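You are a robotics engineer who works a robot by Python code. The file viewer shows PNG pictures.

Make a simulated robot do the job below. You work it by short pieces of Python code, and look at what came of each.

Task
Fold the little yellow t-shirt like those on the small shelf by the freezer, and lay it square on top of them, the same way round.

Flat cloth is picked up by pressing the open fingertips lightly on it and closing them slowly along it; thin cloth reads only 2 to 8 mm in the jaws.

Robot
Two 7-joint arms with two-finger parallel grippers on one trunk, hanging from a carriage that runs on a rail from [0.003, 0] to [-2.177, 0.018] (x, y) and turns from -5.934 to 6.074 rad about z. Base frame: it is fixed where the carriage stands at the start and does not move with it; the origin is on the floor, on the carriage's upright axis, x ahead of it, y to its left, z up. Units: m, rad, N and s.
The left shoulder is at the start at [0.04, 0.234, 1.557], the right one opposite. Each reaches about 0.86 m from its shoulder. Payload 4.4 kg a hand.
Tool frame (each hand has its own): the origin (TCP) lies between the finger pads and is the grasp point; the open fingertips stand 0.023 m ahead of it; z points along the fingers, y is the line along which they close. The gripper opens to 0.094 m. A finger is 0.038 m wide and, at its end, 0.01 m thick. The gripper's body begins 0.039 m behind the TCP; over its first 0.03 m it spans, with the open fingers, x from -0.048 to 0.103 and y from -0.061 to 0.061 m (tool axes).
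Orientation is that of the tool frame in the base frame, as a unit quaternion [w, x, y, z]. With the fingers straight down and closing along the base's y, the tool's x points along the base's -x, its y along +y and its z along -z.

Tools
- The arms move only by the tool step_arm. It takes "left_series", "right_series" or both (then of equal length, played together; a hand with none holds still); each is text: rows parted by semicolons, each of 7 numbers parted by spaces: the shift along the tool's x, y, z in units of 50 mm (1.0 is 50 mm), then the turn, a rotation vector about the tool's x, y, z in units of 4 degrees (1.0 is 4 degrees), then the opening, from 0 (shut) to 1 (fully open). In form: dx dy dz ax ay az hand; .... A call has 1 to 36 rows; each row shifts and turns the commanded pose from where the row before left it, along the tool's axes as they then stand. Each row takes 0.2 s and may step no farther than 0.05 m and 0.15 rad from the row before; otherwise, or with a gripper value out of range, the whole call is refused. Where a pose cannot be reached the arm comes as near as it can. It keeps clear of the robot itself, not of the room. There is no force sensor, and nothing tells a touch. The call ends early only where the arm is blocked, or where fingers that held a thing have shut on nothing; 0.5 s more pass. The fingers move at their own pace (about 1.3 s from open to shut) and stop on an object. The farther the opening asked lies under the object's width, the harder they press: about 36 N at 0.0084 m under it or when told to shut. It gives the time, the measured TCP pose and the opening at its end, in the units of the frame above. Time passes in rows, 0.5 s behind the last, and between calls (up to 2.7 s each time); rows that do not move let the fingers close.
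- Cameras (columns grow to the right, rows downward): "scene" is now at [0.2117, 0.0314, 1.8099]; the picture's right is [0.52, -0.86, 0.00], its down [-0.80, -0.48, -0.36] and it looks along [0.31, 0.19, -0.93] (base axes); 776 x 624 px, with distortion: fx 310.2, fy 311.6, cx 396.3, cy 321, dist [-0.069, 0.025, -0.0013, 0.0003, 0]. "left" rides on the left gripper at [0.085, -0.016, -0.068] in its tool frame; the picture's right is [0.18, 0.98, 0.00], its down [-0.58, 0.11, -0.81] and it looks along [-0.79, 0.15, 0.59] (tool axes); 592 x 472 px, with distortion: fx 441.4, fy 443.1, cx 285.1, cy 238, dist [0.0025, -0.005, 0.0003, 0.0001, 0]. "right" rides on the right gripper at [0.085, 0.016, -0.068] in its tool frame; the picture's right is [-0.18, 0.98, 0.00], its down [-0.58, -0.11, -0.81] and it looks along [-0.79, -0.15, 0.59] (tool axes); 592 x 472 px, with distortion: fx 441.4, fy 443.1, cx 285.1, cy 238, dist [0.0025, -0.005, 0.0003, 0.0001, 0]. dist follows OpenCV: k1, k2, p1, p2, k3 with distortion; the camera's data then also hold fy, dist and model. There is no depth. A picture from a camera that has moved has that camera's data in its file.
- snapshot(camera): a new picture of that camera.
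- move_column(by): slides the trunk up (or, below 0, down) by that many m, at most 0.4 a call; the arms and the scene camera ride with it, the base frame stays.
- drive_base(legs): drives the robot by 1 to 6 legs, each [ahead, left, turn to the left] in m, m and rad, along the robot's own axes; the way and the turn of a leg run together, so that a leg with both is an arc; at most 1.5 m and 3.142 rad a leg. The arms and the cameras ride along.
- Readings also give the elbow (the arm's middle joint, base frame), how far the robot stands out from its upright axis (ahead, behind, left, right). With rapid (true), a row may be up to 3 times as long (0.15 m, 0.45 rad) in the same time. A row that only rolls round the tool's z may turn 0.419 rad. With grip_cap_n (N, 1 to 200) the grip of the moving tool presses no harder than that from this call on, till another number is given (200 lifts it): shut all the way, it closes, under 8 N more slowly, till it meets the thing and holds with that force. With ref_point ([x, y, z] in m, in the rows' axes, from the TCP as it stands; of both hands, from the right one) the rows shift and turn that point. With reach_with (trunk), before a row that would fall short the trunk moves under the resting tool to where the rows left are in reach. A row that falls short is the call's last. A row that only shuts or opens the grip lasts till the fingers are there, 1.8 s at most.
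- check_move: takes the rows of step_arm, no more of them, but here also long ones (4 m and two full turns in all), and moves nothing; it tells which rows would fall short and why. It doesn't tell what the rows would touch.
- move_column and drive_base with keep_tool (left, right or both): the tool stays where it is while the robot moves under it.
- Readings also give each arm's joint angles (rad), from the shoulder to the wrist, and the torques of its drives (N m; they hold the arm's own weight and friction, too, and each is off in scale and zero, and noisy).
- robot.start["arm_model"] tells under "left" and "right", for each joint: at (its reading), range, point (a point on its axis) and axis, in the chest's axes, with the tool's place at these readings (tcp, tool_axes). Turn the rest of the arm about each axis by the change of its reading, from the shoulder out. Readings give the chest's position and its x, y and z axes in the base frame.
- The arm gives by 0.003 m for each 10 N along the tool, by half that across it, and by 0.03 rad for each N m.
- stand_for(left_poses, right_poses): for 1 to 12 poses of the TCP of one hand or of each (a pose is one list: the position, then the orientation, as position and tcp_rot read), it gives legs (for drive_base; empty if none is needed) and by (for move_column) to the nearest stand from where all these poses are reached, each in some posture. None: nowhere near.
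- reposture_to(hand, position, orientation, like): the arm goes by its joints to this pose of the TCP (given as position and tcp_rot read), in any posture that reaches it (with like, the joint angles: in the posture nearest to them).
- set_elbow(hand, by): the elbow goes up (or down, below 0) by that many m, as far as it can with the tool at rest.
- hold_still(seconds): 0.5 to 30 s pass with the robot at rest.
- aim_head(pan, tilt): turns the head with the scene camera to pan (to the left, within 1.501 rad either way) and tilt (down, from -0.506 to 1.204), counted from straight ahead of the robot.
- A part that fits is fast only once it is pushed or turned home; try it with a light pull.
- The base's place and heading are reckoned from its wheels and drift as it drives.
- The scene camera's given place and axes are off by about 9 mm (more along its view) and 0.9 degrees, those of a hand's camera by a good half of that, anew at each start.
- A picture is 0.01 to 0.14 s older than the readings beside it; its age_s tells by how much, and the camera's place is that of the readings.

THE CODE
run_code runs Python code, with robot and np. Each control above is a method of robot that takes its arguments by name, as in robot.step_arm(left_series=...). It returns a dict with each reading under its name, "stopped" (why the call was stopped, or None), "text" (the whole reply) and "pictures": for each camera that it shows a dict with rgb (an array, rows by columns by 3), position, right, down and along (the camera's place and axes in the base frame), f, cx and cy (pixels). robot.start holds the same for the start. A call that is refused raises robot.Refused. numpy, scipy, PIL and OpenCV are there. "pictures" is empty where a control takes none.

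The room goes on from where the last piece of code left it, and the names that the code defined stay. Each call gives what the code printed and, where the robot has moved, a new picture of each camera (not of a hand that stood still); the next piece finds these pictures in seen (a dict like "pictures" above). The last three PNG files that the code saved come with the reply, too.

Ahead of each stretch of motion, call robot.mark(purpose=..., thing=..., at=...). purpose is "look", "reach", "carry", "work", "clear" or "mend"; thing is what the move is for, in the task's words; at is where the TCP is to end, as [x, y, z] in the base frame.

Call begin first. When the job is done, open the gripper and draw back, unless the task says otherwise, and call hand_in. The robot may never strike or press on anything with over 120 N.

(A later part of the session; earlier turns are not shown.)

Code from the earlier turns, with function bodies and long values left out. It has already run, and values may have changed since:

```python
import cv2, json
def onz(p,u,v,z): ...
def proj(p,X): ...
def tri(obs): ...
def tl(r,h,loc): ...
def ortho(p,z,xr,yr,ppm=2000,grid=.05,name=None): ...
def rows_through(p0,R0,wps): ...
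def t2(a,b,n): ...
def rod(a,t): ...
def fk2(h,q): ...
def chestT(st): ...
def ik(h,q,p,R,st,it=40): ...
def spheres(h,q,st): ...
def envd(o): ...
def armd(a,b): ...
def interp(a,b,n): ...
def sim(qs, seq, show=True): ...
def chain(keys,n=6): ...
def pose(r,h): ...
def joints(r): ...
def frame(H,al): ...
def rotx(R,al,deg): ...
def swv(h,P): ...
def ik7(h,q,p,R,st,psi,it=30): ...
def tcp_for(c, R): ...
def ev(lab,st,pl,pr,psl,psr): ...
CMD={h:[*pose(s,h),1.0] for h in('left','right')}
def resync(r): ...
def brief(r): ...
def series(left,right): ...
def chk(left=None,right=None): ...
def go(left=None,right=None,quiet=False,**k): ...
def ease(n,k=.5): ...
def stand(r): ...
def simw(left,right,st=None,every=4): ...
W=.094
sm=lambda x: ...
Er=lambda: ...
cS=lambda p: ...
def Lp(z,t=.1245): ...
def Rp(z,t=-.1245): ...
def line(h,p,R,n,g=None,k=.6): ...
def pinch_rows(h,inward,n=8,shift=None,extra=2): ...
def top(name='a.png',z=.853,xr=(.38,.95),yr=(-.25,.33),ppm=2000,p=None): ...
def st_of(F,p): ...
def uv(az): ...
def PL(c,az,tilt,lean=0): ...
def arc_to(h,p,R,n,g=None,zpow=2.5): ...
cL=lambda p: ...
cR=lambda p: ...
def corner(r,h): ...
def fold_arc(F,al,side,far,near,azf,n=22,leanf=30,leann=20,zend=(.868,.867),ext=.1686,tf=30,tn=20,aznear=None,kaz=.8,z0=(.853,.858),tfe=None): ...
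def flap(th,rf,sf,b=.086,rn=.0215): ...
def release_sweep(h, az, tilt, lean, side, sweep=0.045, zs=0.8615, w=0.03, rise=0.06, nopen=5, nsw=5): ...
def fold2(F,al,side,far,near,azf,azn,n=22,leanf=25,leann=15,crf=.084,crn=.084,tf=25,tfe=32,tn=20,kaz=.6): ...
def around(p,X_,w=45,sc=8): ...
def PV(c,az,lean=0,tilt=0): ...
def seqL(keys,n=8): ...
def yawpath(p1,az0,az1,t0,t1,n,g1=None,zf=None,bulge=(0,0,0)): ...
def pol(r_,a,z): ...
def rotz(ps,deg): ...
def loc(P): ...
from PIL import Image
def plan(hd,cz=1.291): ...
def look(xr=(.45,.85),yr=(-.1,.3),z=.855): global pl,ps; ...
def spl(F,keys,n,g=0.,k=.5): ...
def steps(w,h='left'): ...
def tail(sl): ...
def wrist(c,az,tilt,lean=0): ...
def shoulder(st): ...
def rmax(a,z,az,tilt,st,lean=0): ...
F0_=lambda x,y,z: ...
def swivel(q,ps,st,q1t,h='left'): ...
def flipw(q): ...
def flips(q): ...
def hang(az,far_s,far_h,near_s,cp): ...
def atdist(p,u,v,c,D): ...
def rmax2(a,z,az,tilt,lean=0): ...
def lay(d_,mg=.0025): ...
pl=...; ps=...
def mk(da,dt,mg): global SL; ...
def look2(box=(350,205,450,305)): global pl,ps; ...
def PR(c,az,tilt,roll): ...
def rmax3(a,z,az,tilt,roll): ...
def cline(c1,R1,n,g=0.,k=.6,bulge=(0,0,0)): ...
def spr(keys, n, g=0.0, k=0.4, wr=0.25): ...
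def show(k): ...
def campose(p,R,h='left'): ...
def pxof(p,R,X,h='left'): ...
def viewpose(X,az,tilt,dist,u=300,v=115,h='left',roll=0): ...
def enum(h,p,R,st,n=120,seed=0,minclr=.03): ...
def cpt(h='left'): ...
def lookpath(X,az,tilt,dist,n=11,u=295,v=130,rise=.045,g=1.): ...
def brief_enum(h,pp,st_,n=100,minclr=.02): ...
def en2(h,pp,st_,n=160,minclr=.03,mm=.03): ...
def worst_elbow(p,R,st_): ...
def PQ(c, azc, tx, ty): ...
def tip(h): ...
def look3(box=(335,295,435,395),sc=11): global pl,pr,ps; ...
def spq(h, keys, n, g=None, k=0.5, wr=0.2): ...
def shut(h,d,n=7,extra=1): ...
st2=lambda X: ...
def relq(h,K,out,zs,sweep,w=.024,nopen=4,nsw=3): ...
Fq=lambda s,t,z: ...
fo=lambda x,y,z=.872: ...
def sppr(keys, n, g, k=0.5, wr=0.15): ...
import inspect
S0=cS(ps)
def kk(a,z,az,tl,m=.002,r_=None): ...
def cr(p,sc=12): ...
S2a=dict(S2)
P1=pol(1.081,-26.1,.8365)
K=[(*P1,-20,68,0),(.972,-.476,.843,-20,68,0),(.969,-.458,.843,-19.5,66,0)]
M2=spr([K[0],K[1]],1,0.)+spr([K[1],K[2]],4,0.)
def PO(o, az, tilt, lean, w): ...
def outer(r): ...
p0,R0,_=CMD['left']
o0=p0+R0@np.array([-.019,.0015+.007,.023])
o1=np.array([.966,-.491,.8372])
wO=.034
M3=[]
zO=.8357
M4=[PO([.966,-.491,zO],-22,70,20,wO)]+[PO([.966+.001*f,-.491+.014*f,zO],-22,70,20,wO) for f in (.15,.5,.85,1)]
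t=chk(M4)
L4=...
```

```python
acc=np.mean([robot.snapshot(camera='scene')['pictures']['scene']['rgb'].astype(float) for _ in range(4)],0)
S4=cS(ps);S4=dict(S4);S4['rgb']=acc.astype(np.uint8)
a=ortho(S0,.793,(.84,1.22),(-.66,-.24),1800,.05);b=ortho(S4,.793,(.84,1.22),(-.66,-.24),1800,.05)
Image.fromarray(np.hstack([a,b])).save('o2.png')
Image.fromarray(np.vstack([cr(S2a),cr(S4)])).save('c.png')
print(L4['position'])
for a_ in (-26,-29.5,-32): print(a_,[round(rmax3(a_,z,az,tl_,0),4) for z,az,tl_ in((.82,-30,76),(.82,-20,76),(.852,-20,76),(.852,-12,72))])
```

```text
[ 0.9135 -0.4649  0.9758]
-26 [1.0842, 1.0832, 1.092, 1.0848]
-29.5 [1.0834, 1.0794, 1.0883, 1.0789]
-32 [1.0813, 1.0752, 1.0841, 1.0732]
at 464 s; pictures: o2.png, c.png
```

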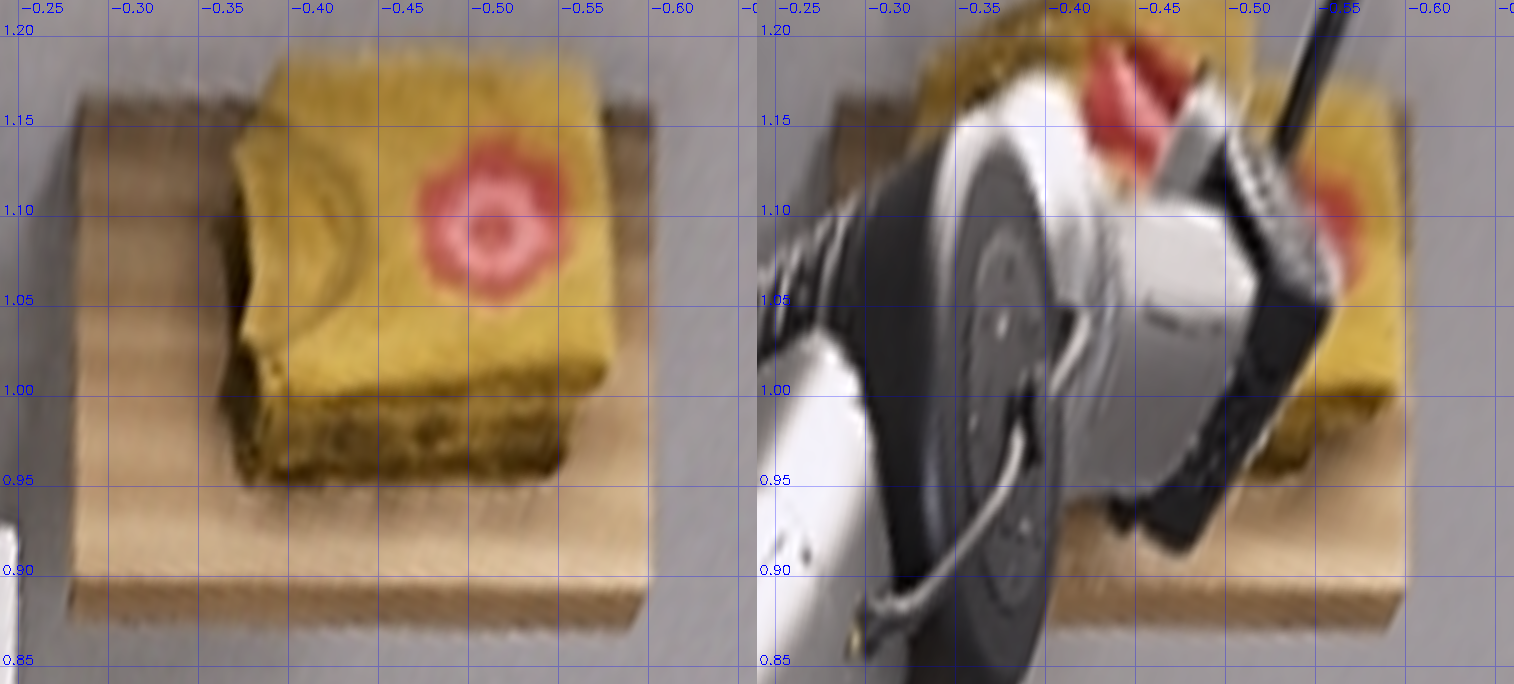

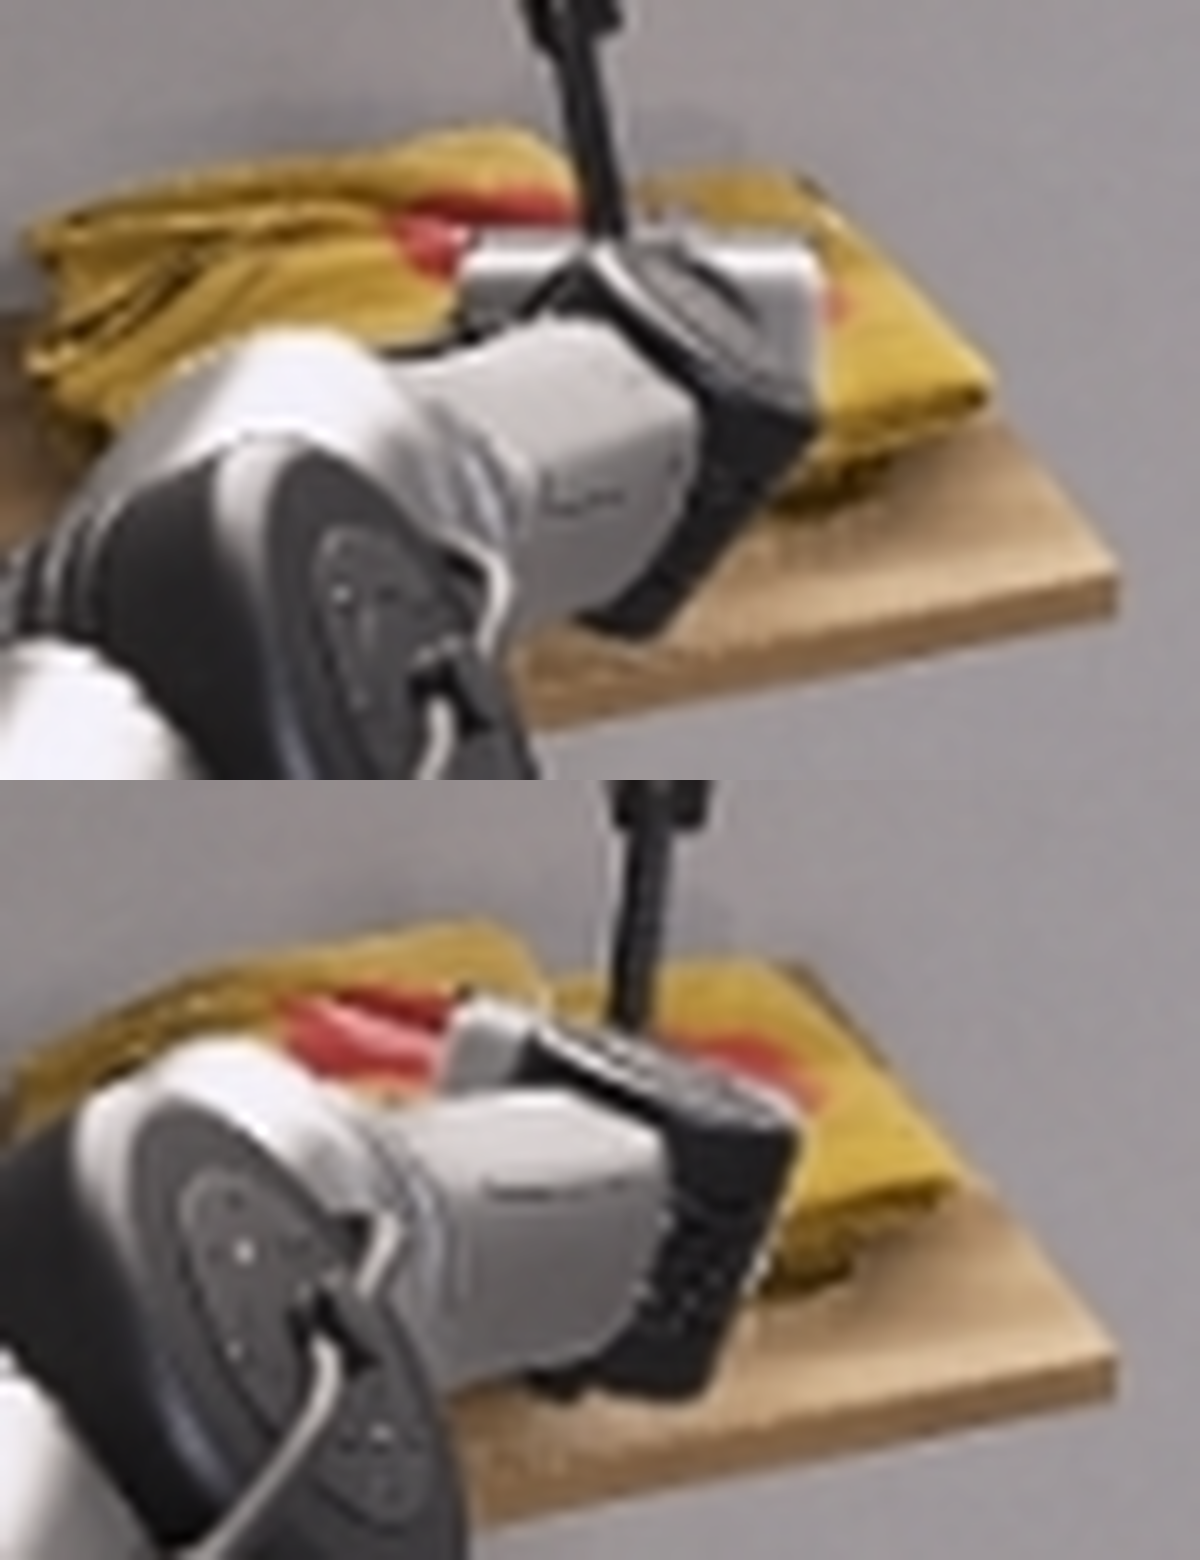

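```python
oa=np.array([.967,-.477,zO]);ob=np.array([.920,-.466,zO])
M5=[PO(oa+(ob-oa)*f,-22,70-2*f,20-4*min(1,f*4),wO) for f in ease(8,.5)]
t=chk(M5)
if 'every row' in t:
    robot.mark(purpose='mend',thing='shirts on the small shelf',at=[float(v) for v in M5[-1][0]])
    r=go(M5);print(outer(r))
    look2((310,215,430,315))
    L5=cL(pl);ortho(L5,.833,(.84,1.08),(-.62,-.36),4000,.02,'o.png');print(L5['position'])
```

```text
check: every row is in reach
t 465.7 stopped None base [-0.0011, 0.0002, -1.836] chest [0.0006, -0.0003, 1.0866]
left [ 0.913  -0.4478  0.8691] dev mm [ 0.2 -1.8  1.6] deg 0.60 w 0.0336 elb [0.582, -0.184, 1.079] 
   q [1.25, 1.681, -1.957, 0.96, -2.765, 0.646, 1.688] tau [2.95, 5.47, 6.59, -3.46, -0.18, 0.16, -0.05]
right [-0.3057 -0.4474  0.8533] dev mm [ 0.7 -0.3  0. ] deg 0.16 w 0.0417 elb [-0.55, -0.173, 1.017] 
   q [1.309, 0.815, -1.484, 2.021, 1.072, -1.346, -2.15] tau [19.63, 3.62, 7.04, 1.15, -0.82, 0.12, 0.19]
[ 0.9204 -0.4677  0.8374]
[ 0.8741 -0.4453  0.9773]
at 466 s; pictures: scene, left, l.png, c.png, o.png
```

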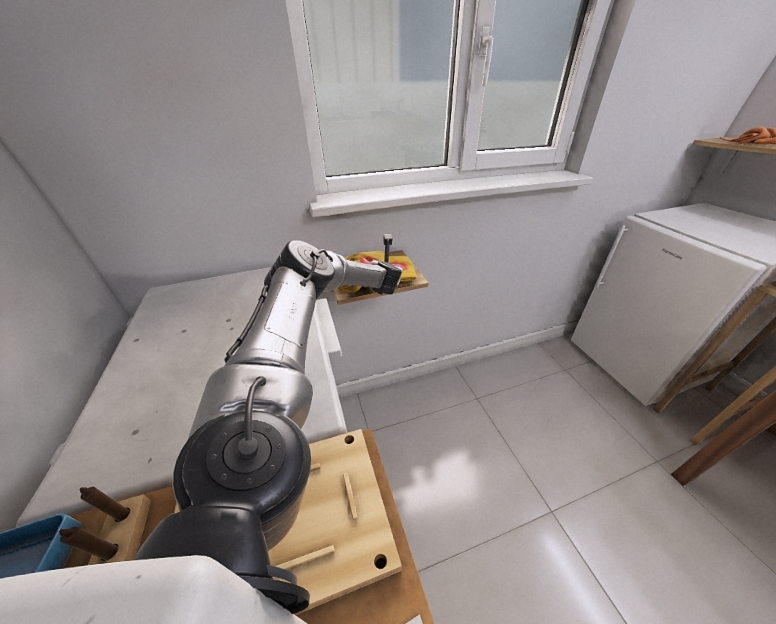

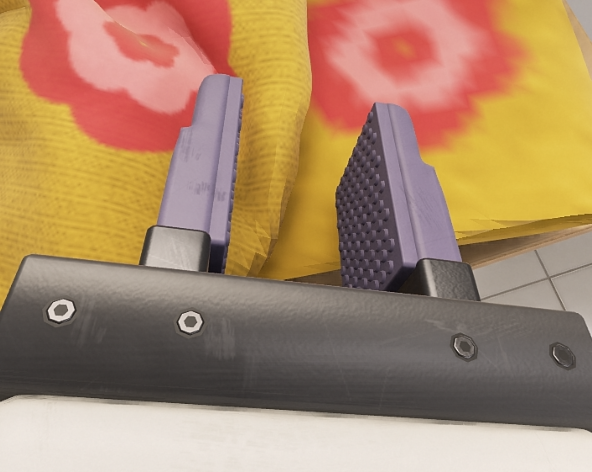

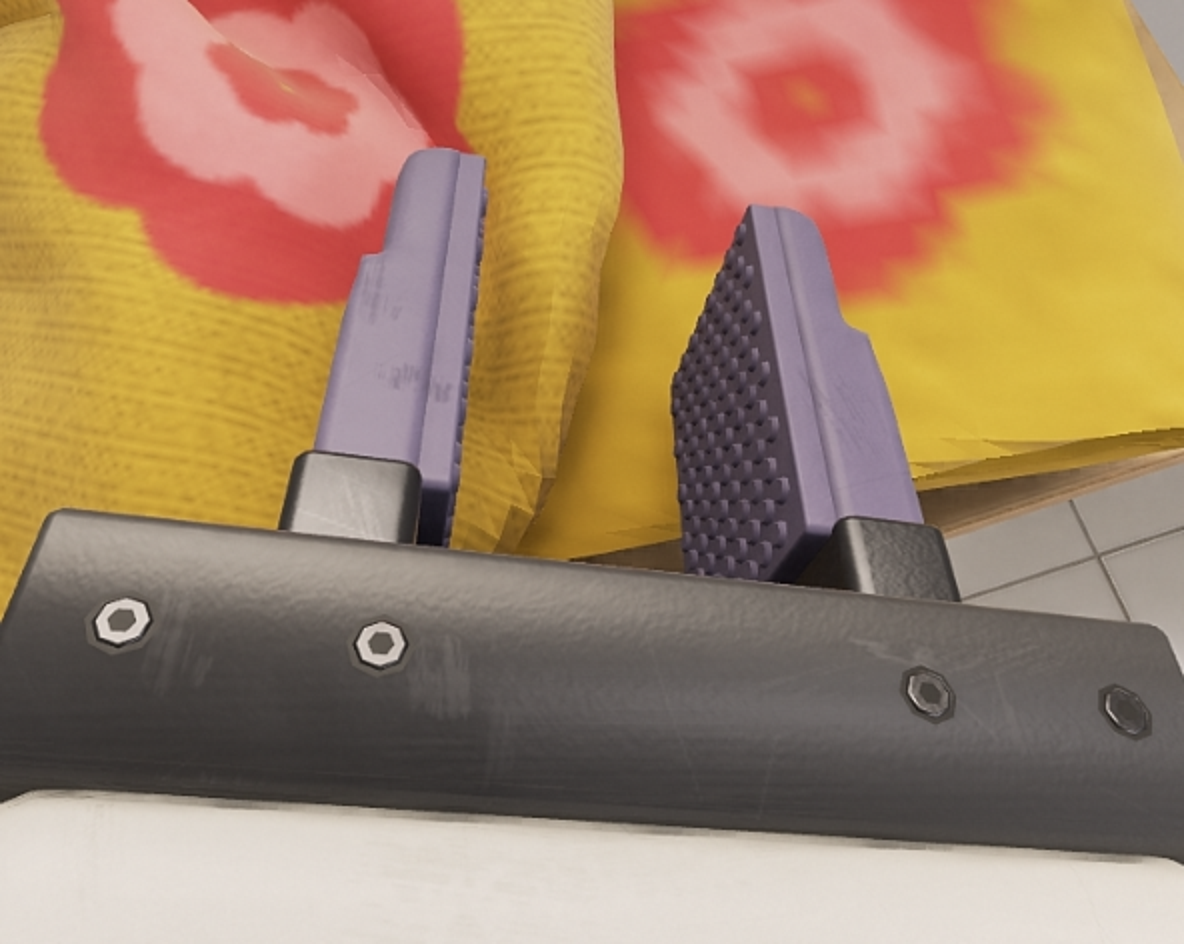

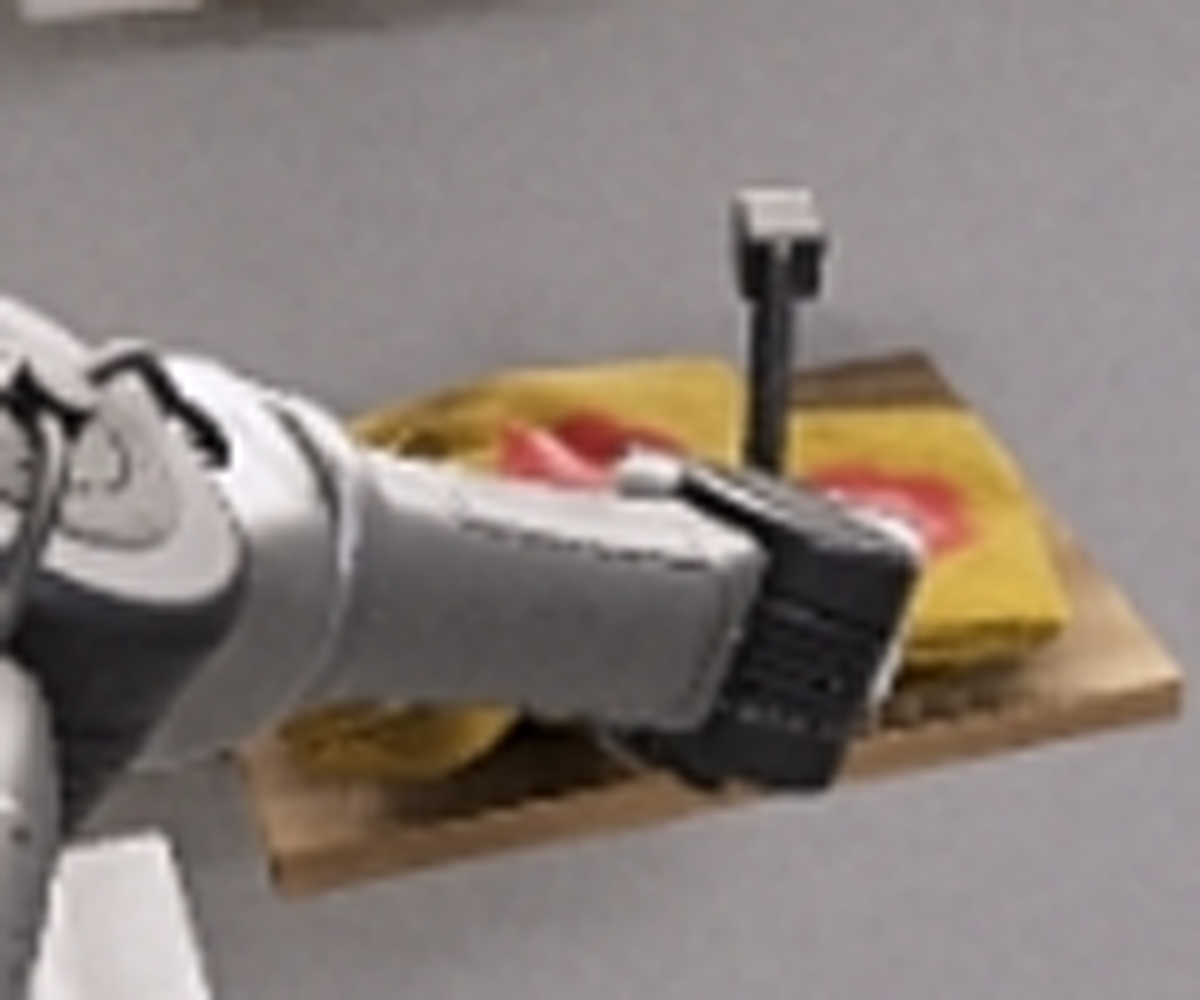

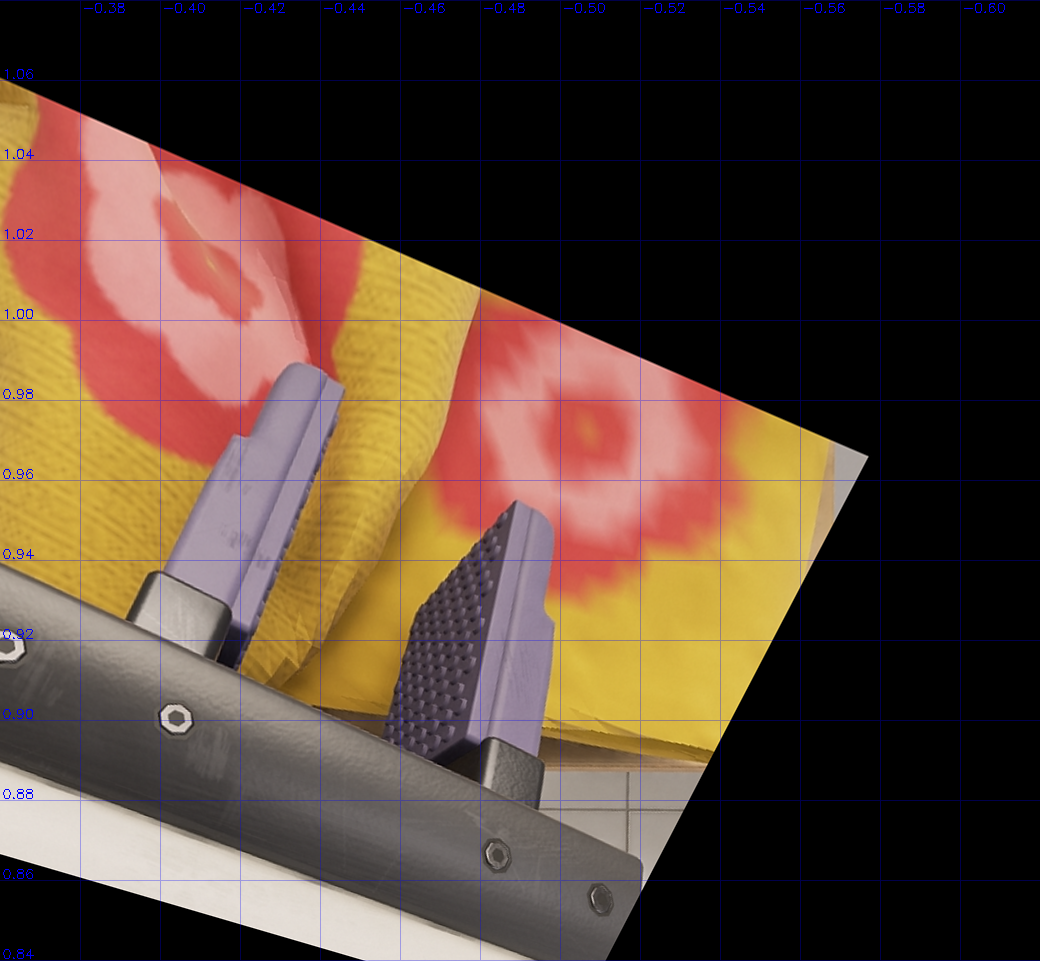

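```python
def savg(n=4):
    ps_=[robot.snapshot(camera='scene')['pictures']['scene'] for _ in range(n)]
    S=dict(cS(ps_[0]));S['rgb']=np.mean([p['rgb'].astype(float) for p in ps_],0).astype(np.uint8);return S
S5=savg()
a=ortho(S5,.831,(.82,1.18),(-.62,-.24),2000,.05);b=ortho(S5,.80,(.82,1.18),(-.62,-.24),2000,.05)
Image.fromarray(np.hstack([a,b])).save('o2.png')
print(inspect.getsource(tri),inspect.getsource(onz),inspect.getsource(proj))
```

```text
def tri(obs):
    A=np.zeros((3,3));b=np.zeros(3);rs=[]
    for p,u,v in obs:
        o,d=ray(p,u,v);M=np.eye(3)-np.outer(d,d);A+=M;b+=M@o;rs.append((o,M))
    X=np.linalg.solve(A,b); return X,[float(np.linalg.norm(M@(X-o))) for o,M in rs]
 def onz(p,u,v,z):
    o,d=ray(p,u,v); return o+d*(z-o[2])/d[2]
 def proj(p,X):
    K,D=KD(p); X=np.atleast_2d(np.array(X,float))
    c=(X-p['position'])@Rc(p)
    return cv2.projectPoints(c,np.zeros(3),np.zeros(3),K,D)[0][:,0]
at 468 s; pictures: o2.png
```

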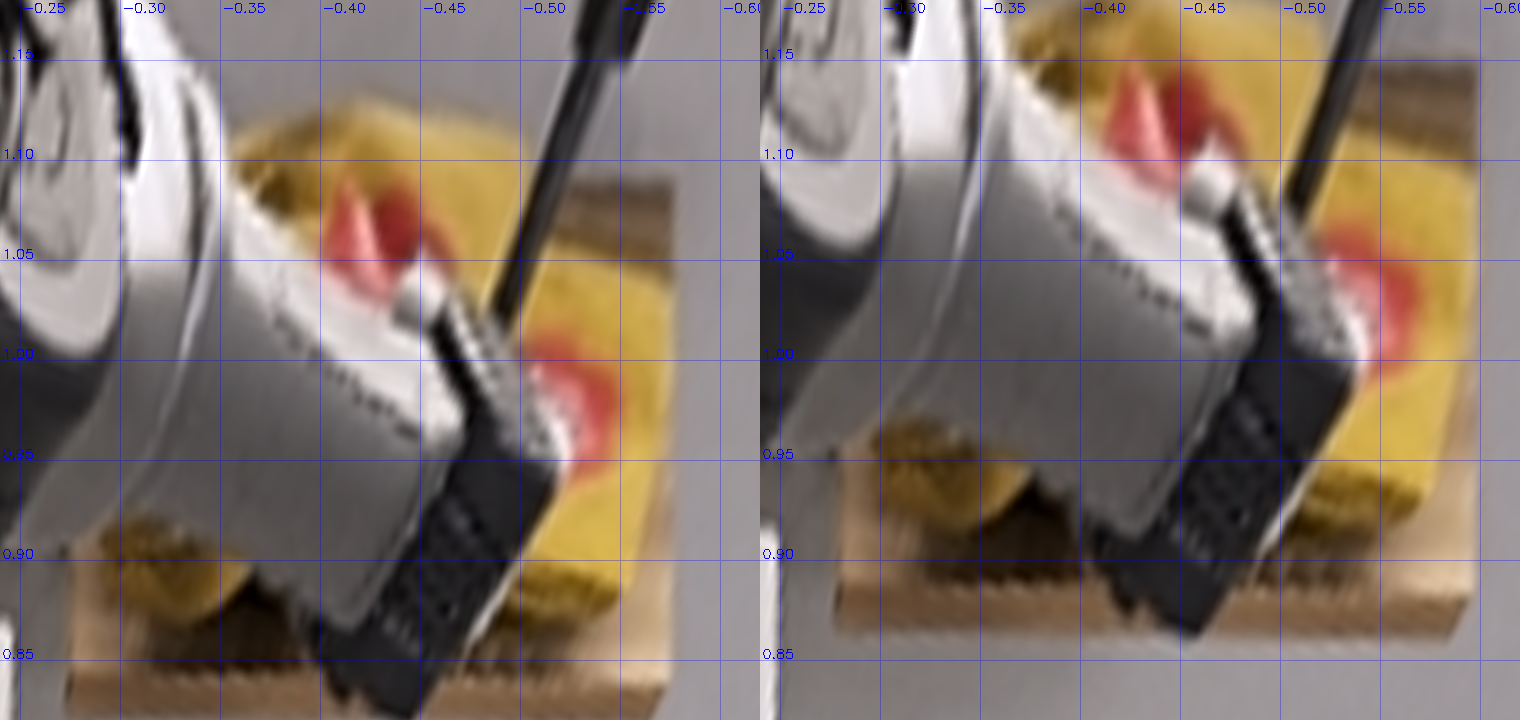

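```python
def PI(ci,az,tilt,lean,w):
    # pose from the inner pad's low corner
    p,R=PL([0,0,0],az,tilt,lean);c=np.array(ci)+R[:,1]*(w/2)
    return PL(c,az,tilt,lean)
p0,R0,_=CMD['left'];ci=p0+R0@np.array([-.019,-wO/2,.023]);print(ci)
ci[2]=.8455
C1=[(*PI(ci,-22,68,7,wO),wO/W*.9)]
n=6
for i in range(1,n+2):
    fs=np.clip(i/n,0,1);w_=wO+(.005-wO)*fs
    C1.append((*PI(ci,-22,68,7*(1-fs),w_),wO/W*max(0,1-(i+1)/n)))
C1.append(C1[-1])
cg=C1[-1][0]+C1[-1][1]@np.array([-.019,0,.023]);print(cg)
Kc=[(*cg,-22,68,0),(cg[0]+.001,cg[1]-.02,.858,-20,70,0),(.938,-.487,.862,-16,73,0)]
C2=spr(Kc,6,0.)
t=chk(C1+C2)
if 'every row' in t:
    robot.mark(purpose='carry',thing='little yellow t-shirt',at=[float(v) for v in PR([.94,-.535,.85],-16,77,0)[0]])
    r=go(C1)
    if r['left_gripper_width']>.0015:
        r=go(C2)
    look2((310,215,430,315))
    L6=cL(pl);ortho(L6,.833,(.84,1.08),(-.62,-.36),4000,.02,'o.png');print(L6['position'])
```

```text
[ 0.9348 -0.4295  0.847 ]
[ 0.9338 -0.4318  0.8455]
check: every row is in reach
Traceback (most recent call last):
  File "code220", line 20, in <module>
    r=go(C1)
  File "code12", line 18, in go
    r=robot.step_arm(**series(left,right),**k)
Refused: row 1 steps farther than a row can; nothing moved
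at 468 s; pictures: scene
```

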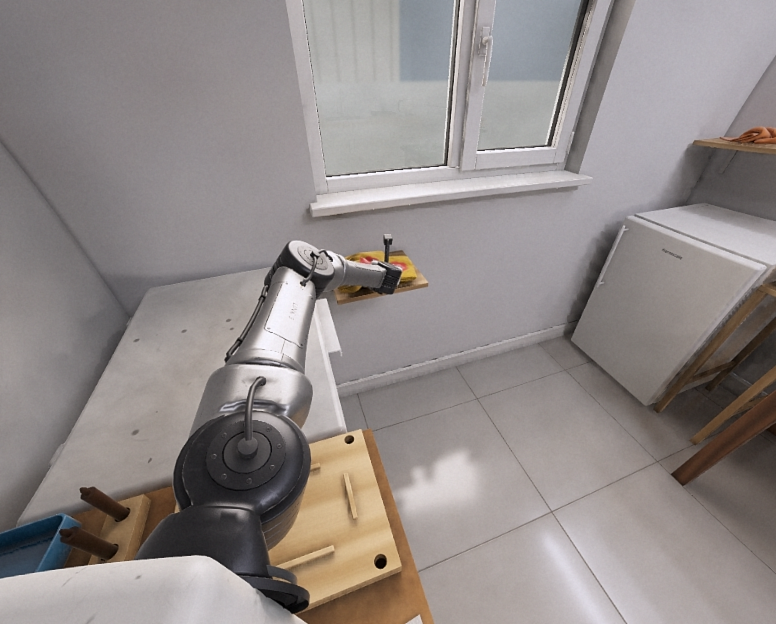

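```python
C1=[(*PI(ci+[0,0,.0008],-22,68,11,wO),wO/W)]+C1
t=chk(C1+C2)
if 'every row' in t:
    r=go(C1)
    if r['left_gripper_width']>.0015:
        r=go(C2)
    look2((310,215,430,315))
    L6=cL(pl);ortho(L6,.833,(.84,1.08),(-.62,-.36),4000,.02,'o.png');print(L6['position'])
```

```text
check: every row is in reach
t 471.0 stopped None base [-0.001, 0.0003, -1.836] chest [0.0002, -0.0002, 1.0866]
left [ 0.9195 -0.428   0.8725] dev mm [-1.2 -1.5  0.8] deg 0.31 w 0.0031 elb [0.587, -0.156, 1.086] 
   q [1.297, 1.758, -1.991, 1.0, -2.845, 0.515, 1.983] tau [0.62, 5.51, 7.49, -4.85, -0.29, 0.36, -0.07]
right [-0.3061 -0.4473  0.8533] dev mm [ 0.3 -0.2  0. ] deg 0.00 w 0.0417 elb [-0.55, -0.173, 1.017] 
   q [1.309, 0.815, -1.484, 2.021, 1.072, -1.346, -2.15] tau [19.94, 3.55, 6.81, 1.32, -0.77, 0.08, 0.18]
t 472.7 stopped None base [-0.0011, 0.0003, -1.836] chest [-0.0001, 0.0, 1.0866]
left [ 0.9212 -0.4837  0.8869] dev mm [-1.  -1.2  0. ] deg 0.36 w 0.0031 elb [0.571, -0.22, 1.067] 
   q [1.276, 1.574, -1.967, 0.792, -2.77, 0.62, 1.969] tau [6.05, 5.91, 6.62, -5.25, -0.49, 0.45, -0.01]
right [-0.3064 -0.4471  0.8534] dev mm [0.  0.  0.1] deg 0.00 w 0.0417 elb [-0.55, -0.173, 1.017] 
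   q [1.309, 0.815, -1.484, 2.021, 1.072, -1.346, -2.15] tau [19.65, 3.47, 6.78, 1.45, -0.71, 0.08, 0.21]
[ 0.8823 -0.454   0.9907]
at 473 s; pictures: scene, left, l.png, c.png, o.png
```

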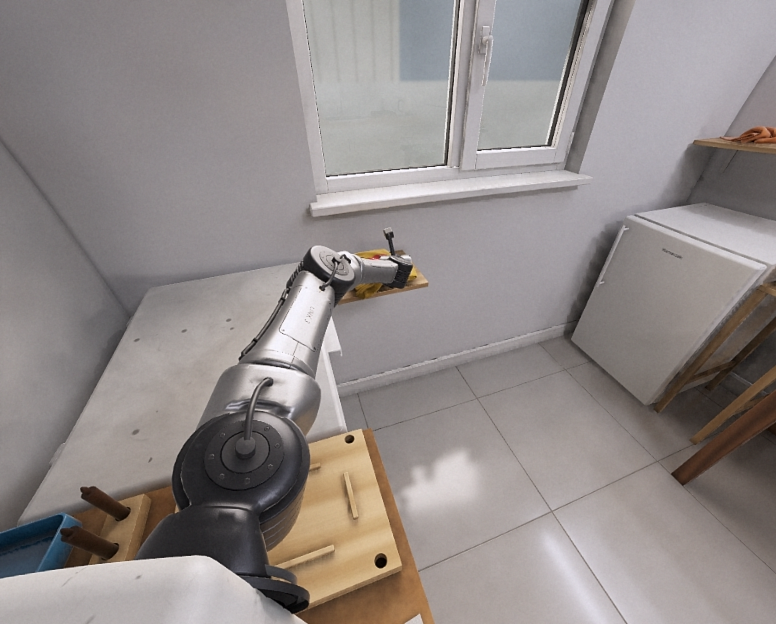

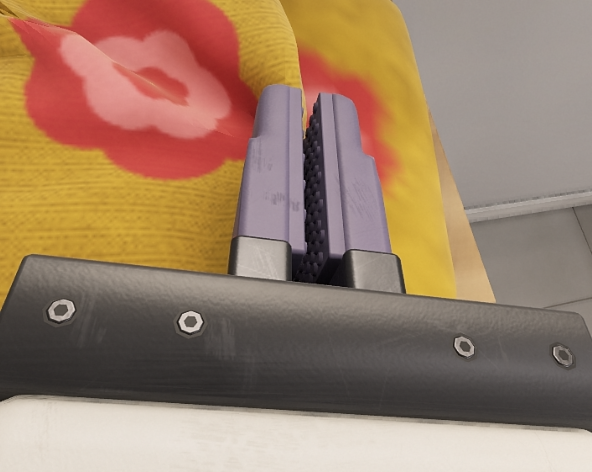

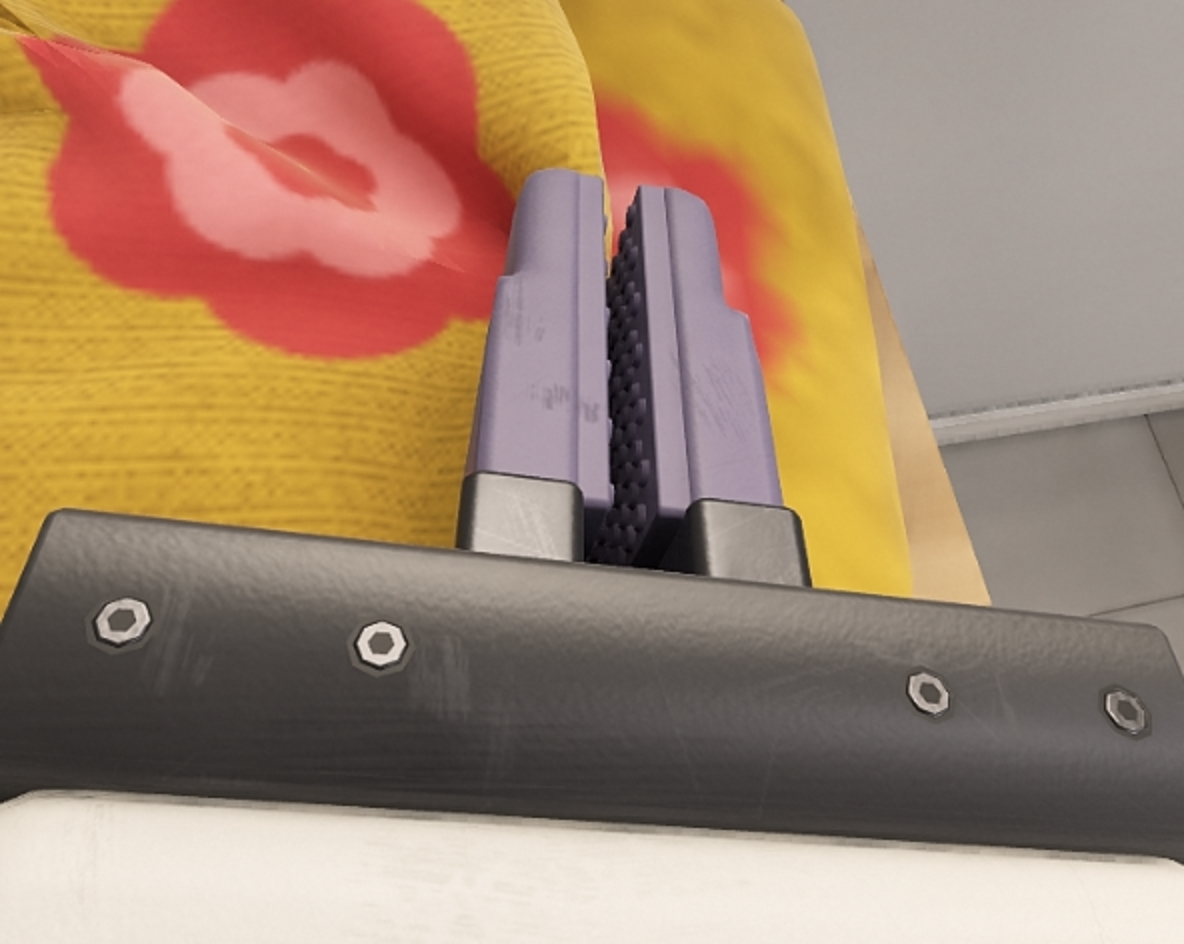

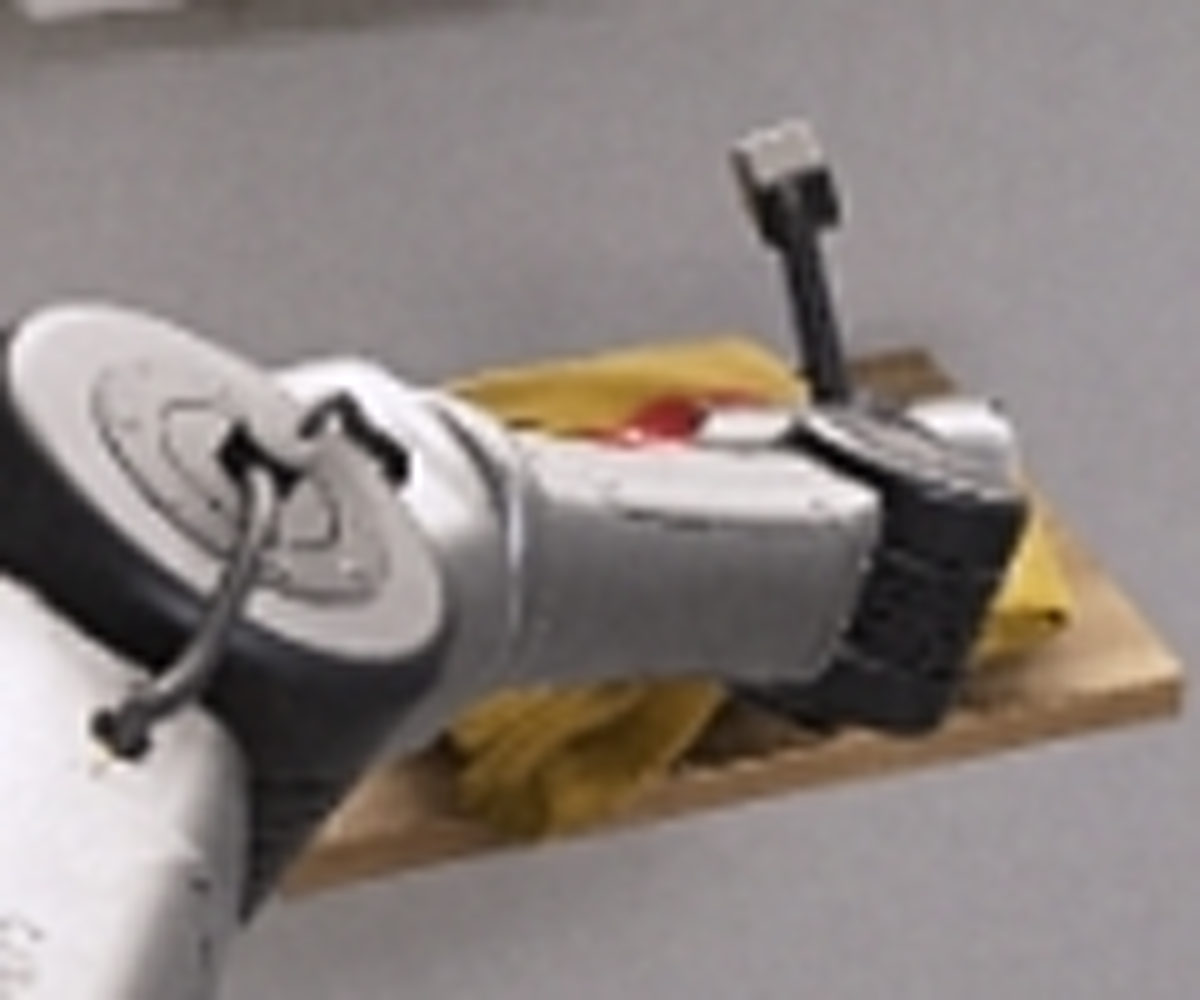

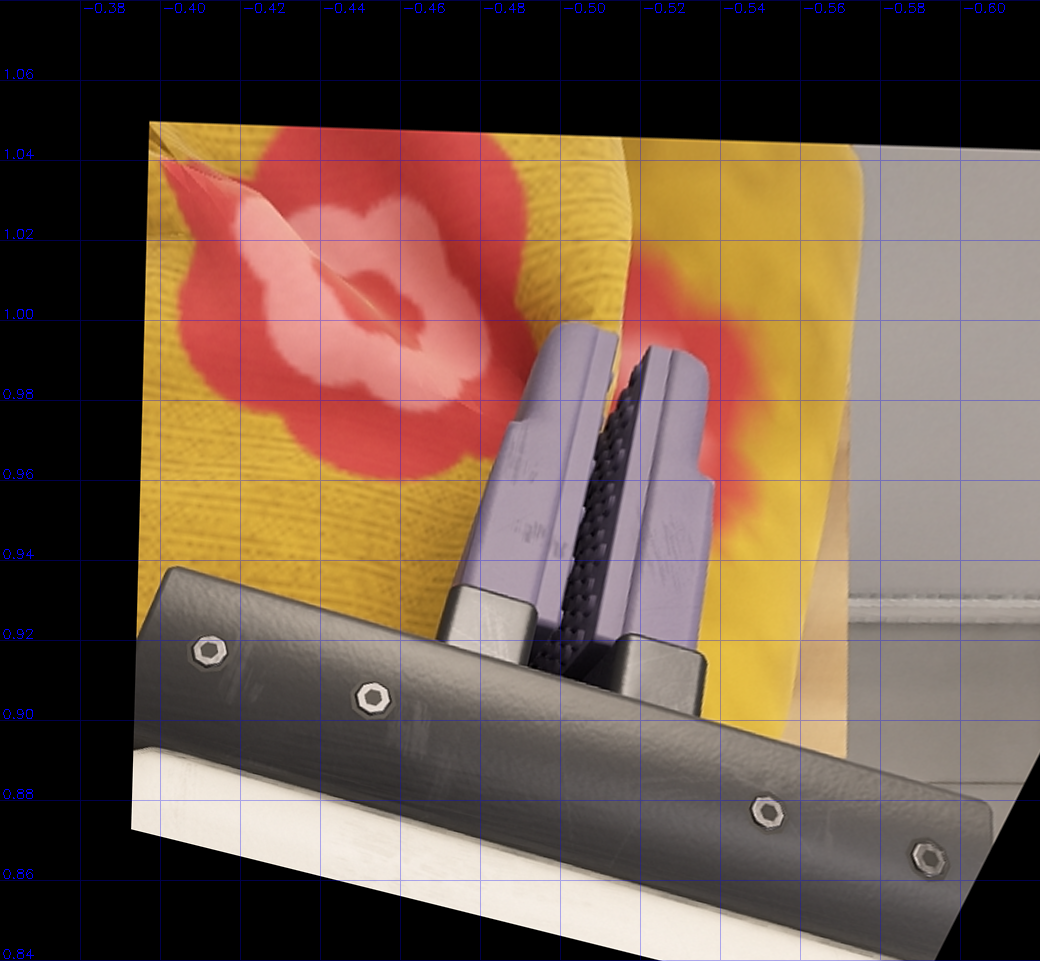

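```python
S6=savg()
a=ortho(S6,.831,(.80,1.16),(-.62,-.24),2000,.05);b=ortho(S6,.805,(.80,1.16),(-.62,-.24),2000,.05)
Image.fromarray(np.hstack([a,b])).save('o2.png')
x0,y0,x1,y1=335,265,400,310
im=cv2.resize(S6['rgb'][y0:y1,x0:x1],None,fx=18,fy=18,interpolation=cv2.INTER_LANCZOS4)
im=(255*(im/255.)**.7).astype(np.uint8);Image.fromarray(im).save('c.png')
print(S6['position'])
```

```text
[ 0.0567 -0.1931  1.3739]
at 473 s; pictures: o2.png, c.png
```

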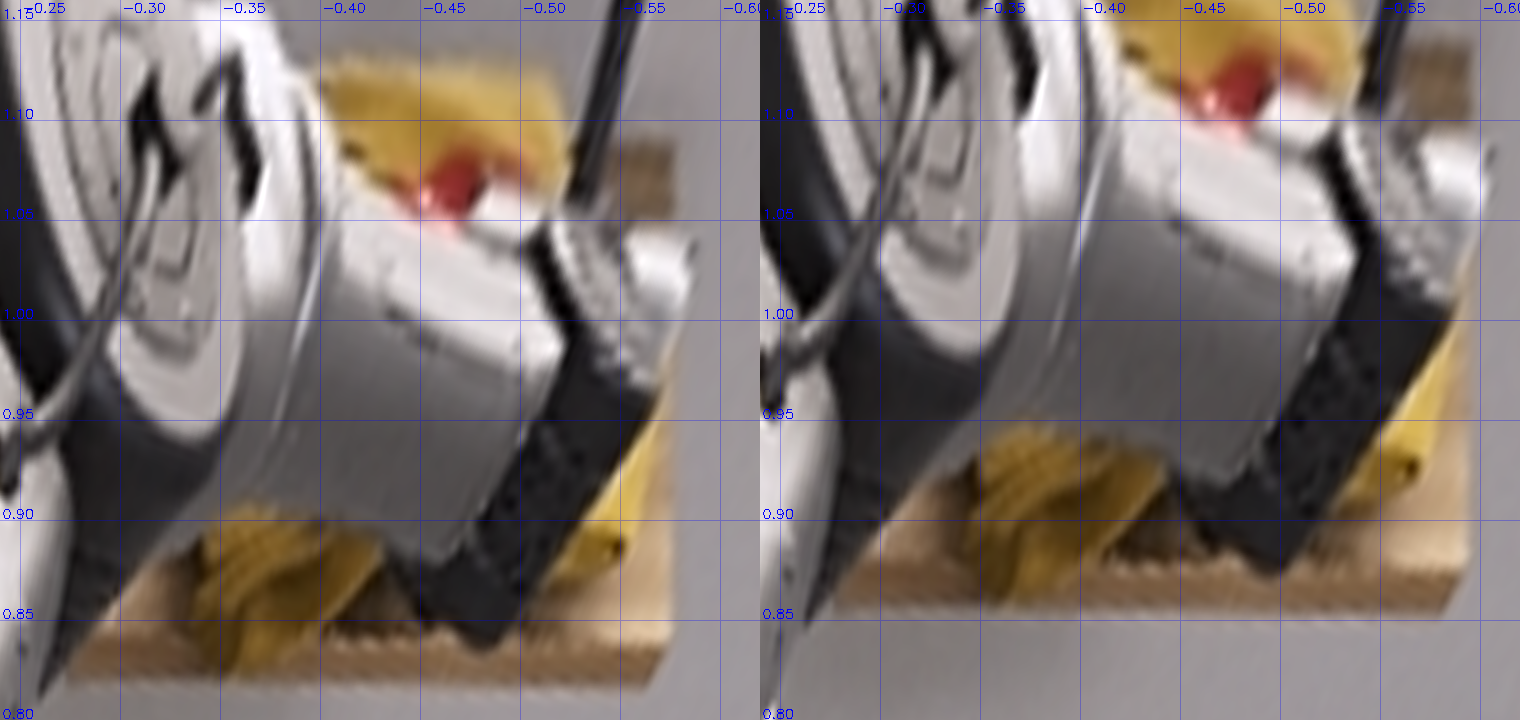

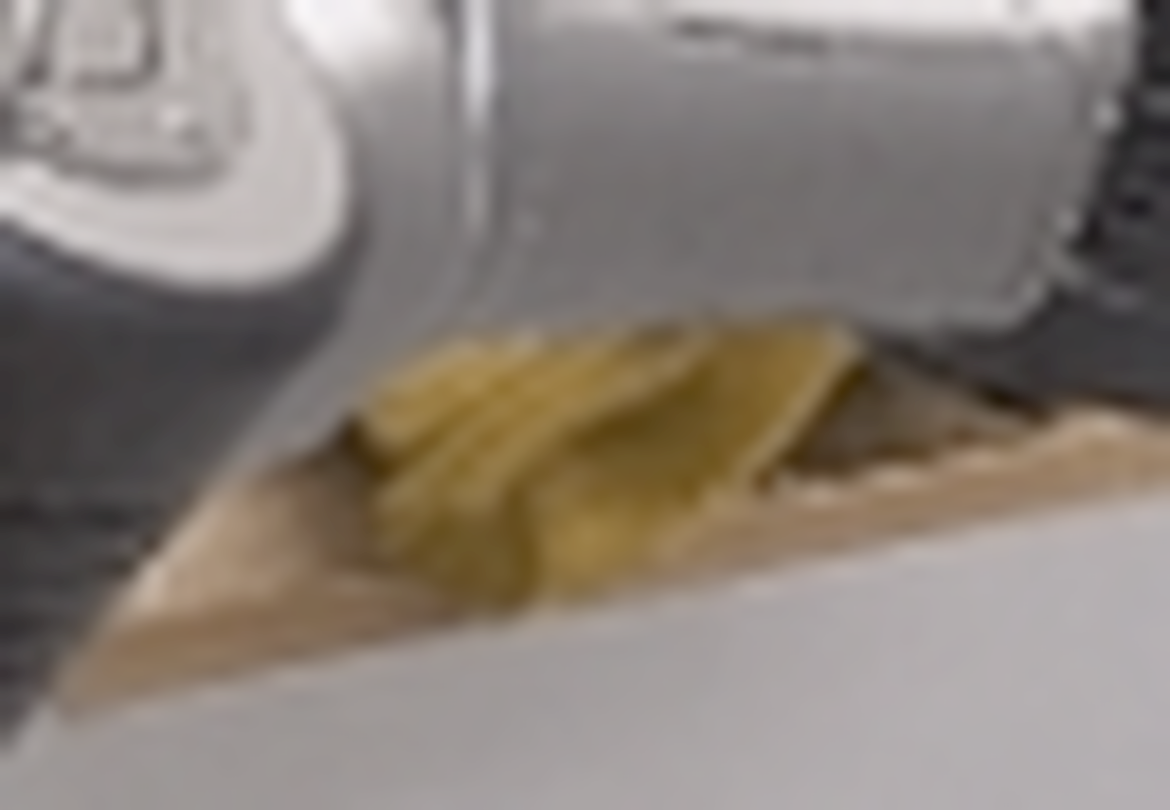

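```python
c0=cpt()
print(rmax3(-29.7,.85,-24,66,0))
Kc=[(*c0,-16,73,0),(.938,-.512,.862,-22,69,0),(.937,-.535,.851,-25,66,0)]
C3=spr(Kc,7,0.)
t=chk(C3)
if 'every row' in t:
    r=go(C3)
    look2((310,215,430,315))
    L7=cL(pl);ortho(L7,.833,(.84,1.08),(-.62,-.36),4000,.02,'o.png');print(L7['position'])
```

```text
1.0833015207457255
check: every row is in reach
t 474.7 stopped None base [-0.0011, 0.0003, -1.836] chest [-0.0001, 0.0, 1.0866]
left [ 0.9236 -0.5306  0.8774] dev mm [-1.4 -1.2 -0.3] deg 0.41 w 0.0031 elb [0.546, -0.273, 1.041] 
   q [1.196, 1.401, -1.991, 0.445, -2.201, 0.3, 1.464] tau [9.57, 7.51, 3.91, -6.78, -0.27, -0.2, -0.02]
right [-0.3064 -0.4471  0.8534] dev mm [0.  0.  0.1] deg 0.00 w 0.0417 elb [-0.55, -0.173, 1.017] 
   q [1.309, 0.815, -1.484, 2.021, 1.07, -1.346, -2.15] tau [19.5, 3.51, 7.02, 1.1, -0.72, 0.09, 0.21]
[ 0.9017 -0.5012  0.9863]
at 475 s; pictures: scene, left, l.png, c.png, o.png
```

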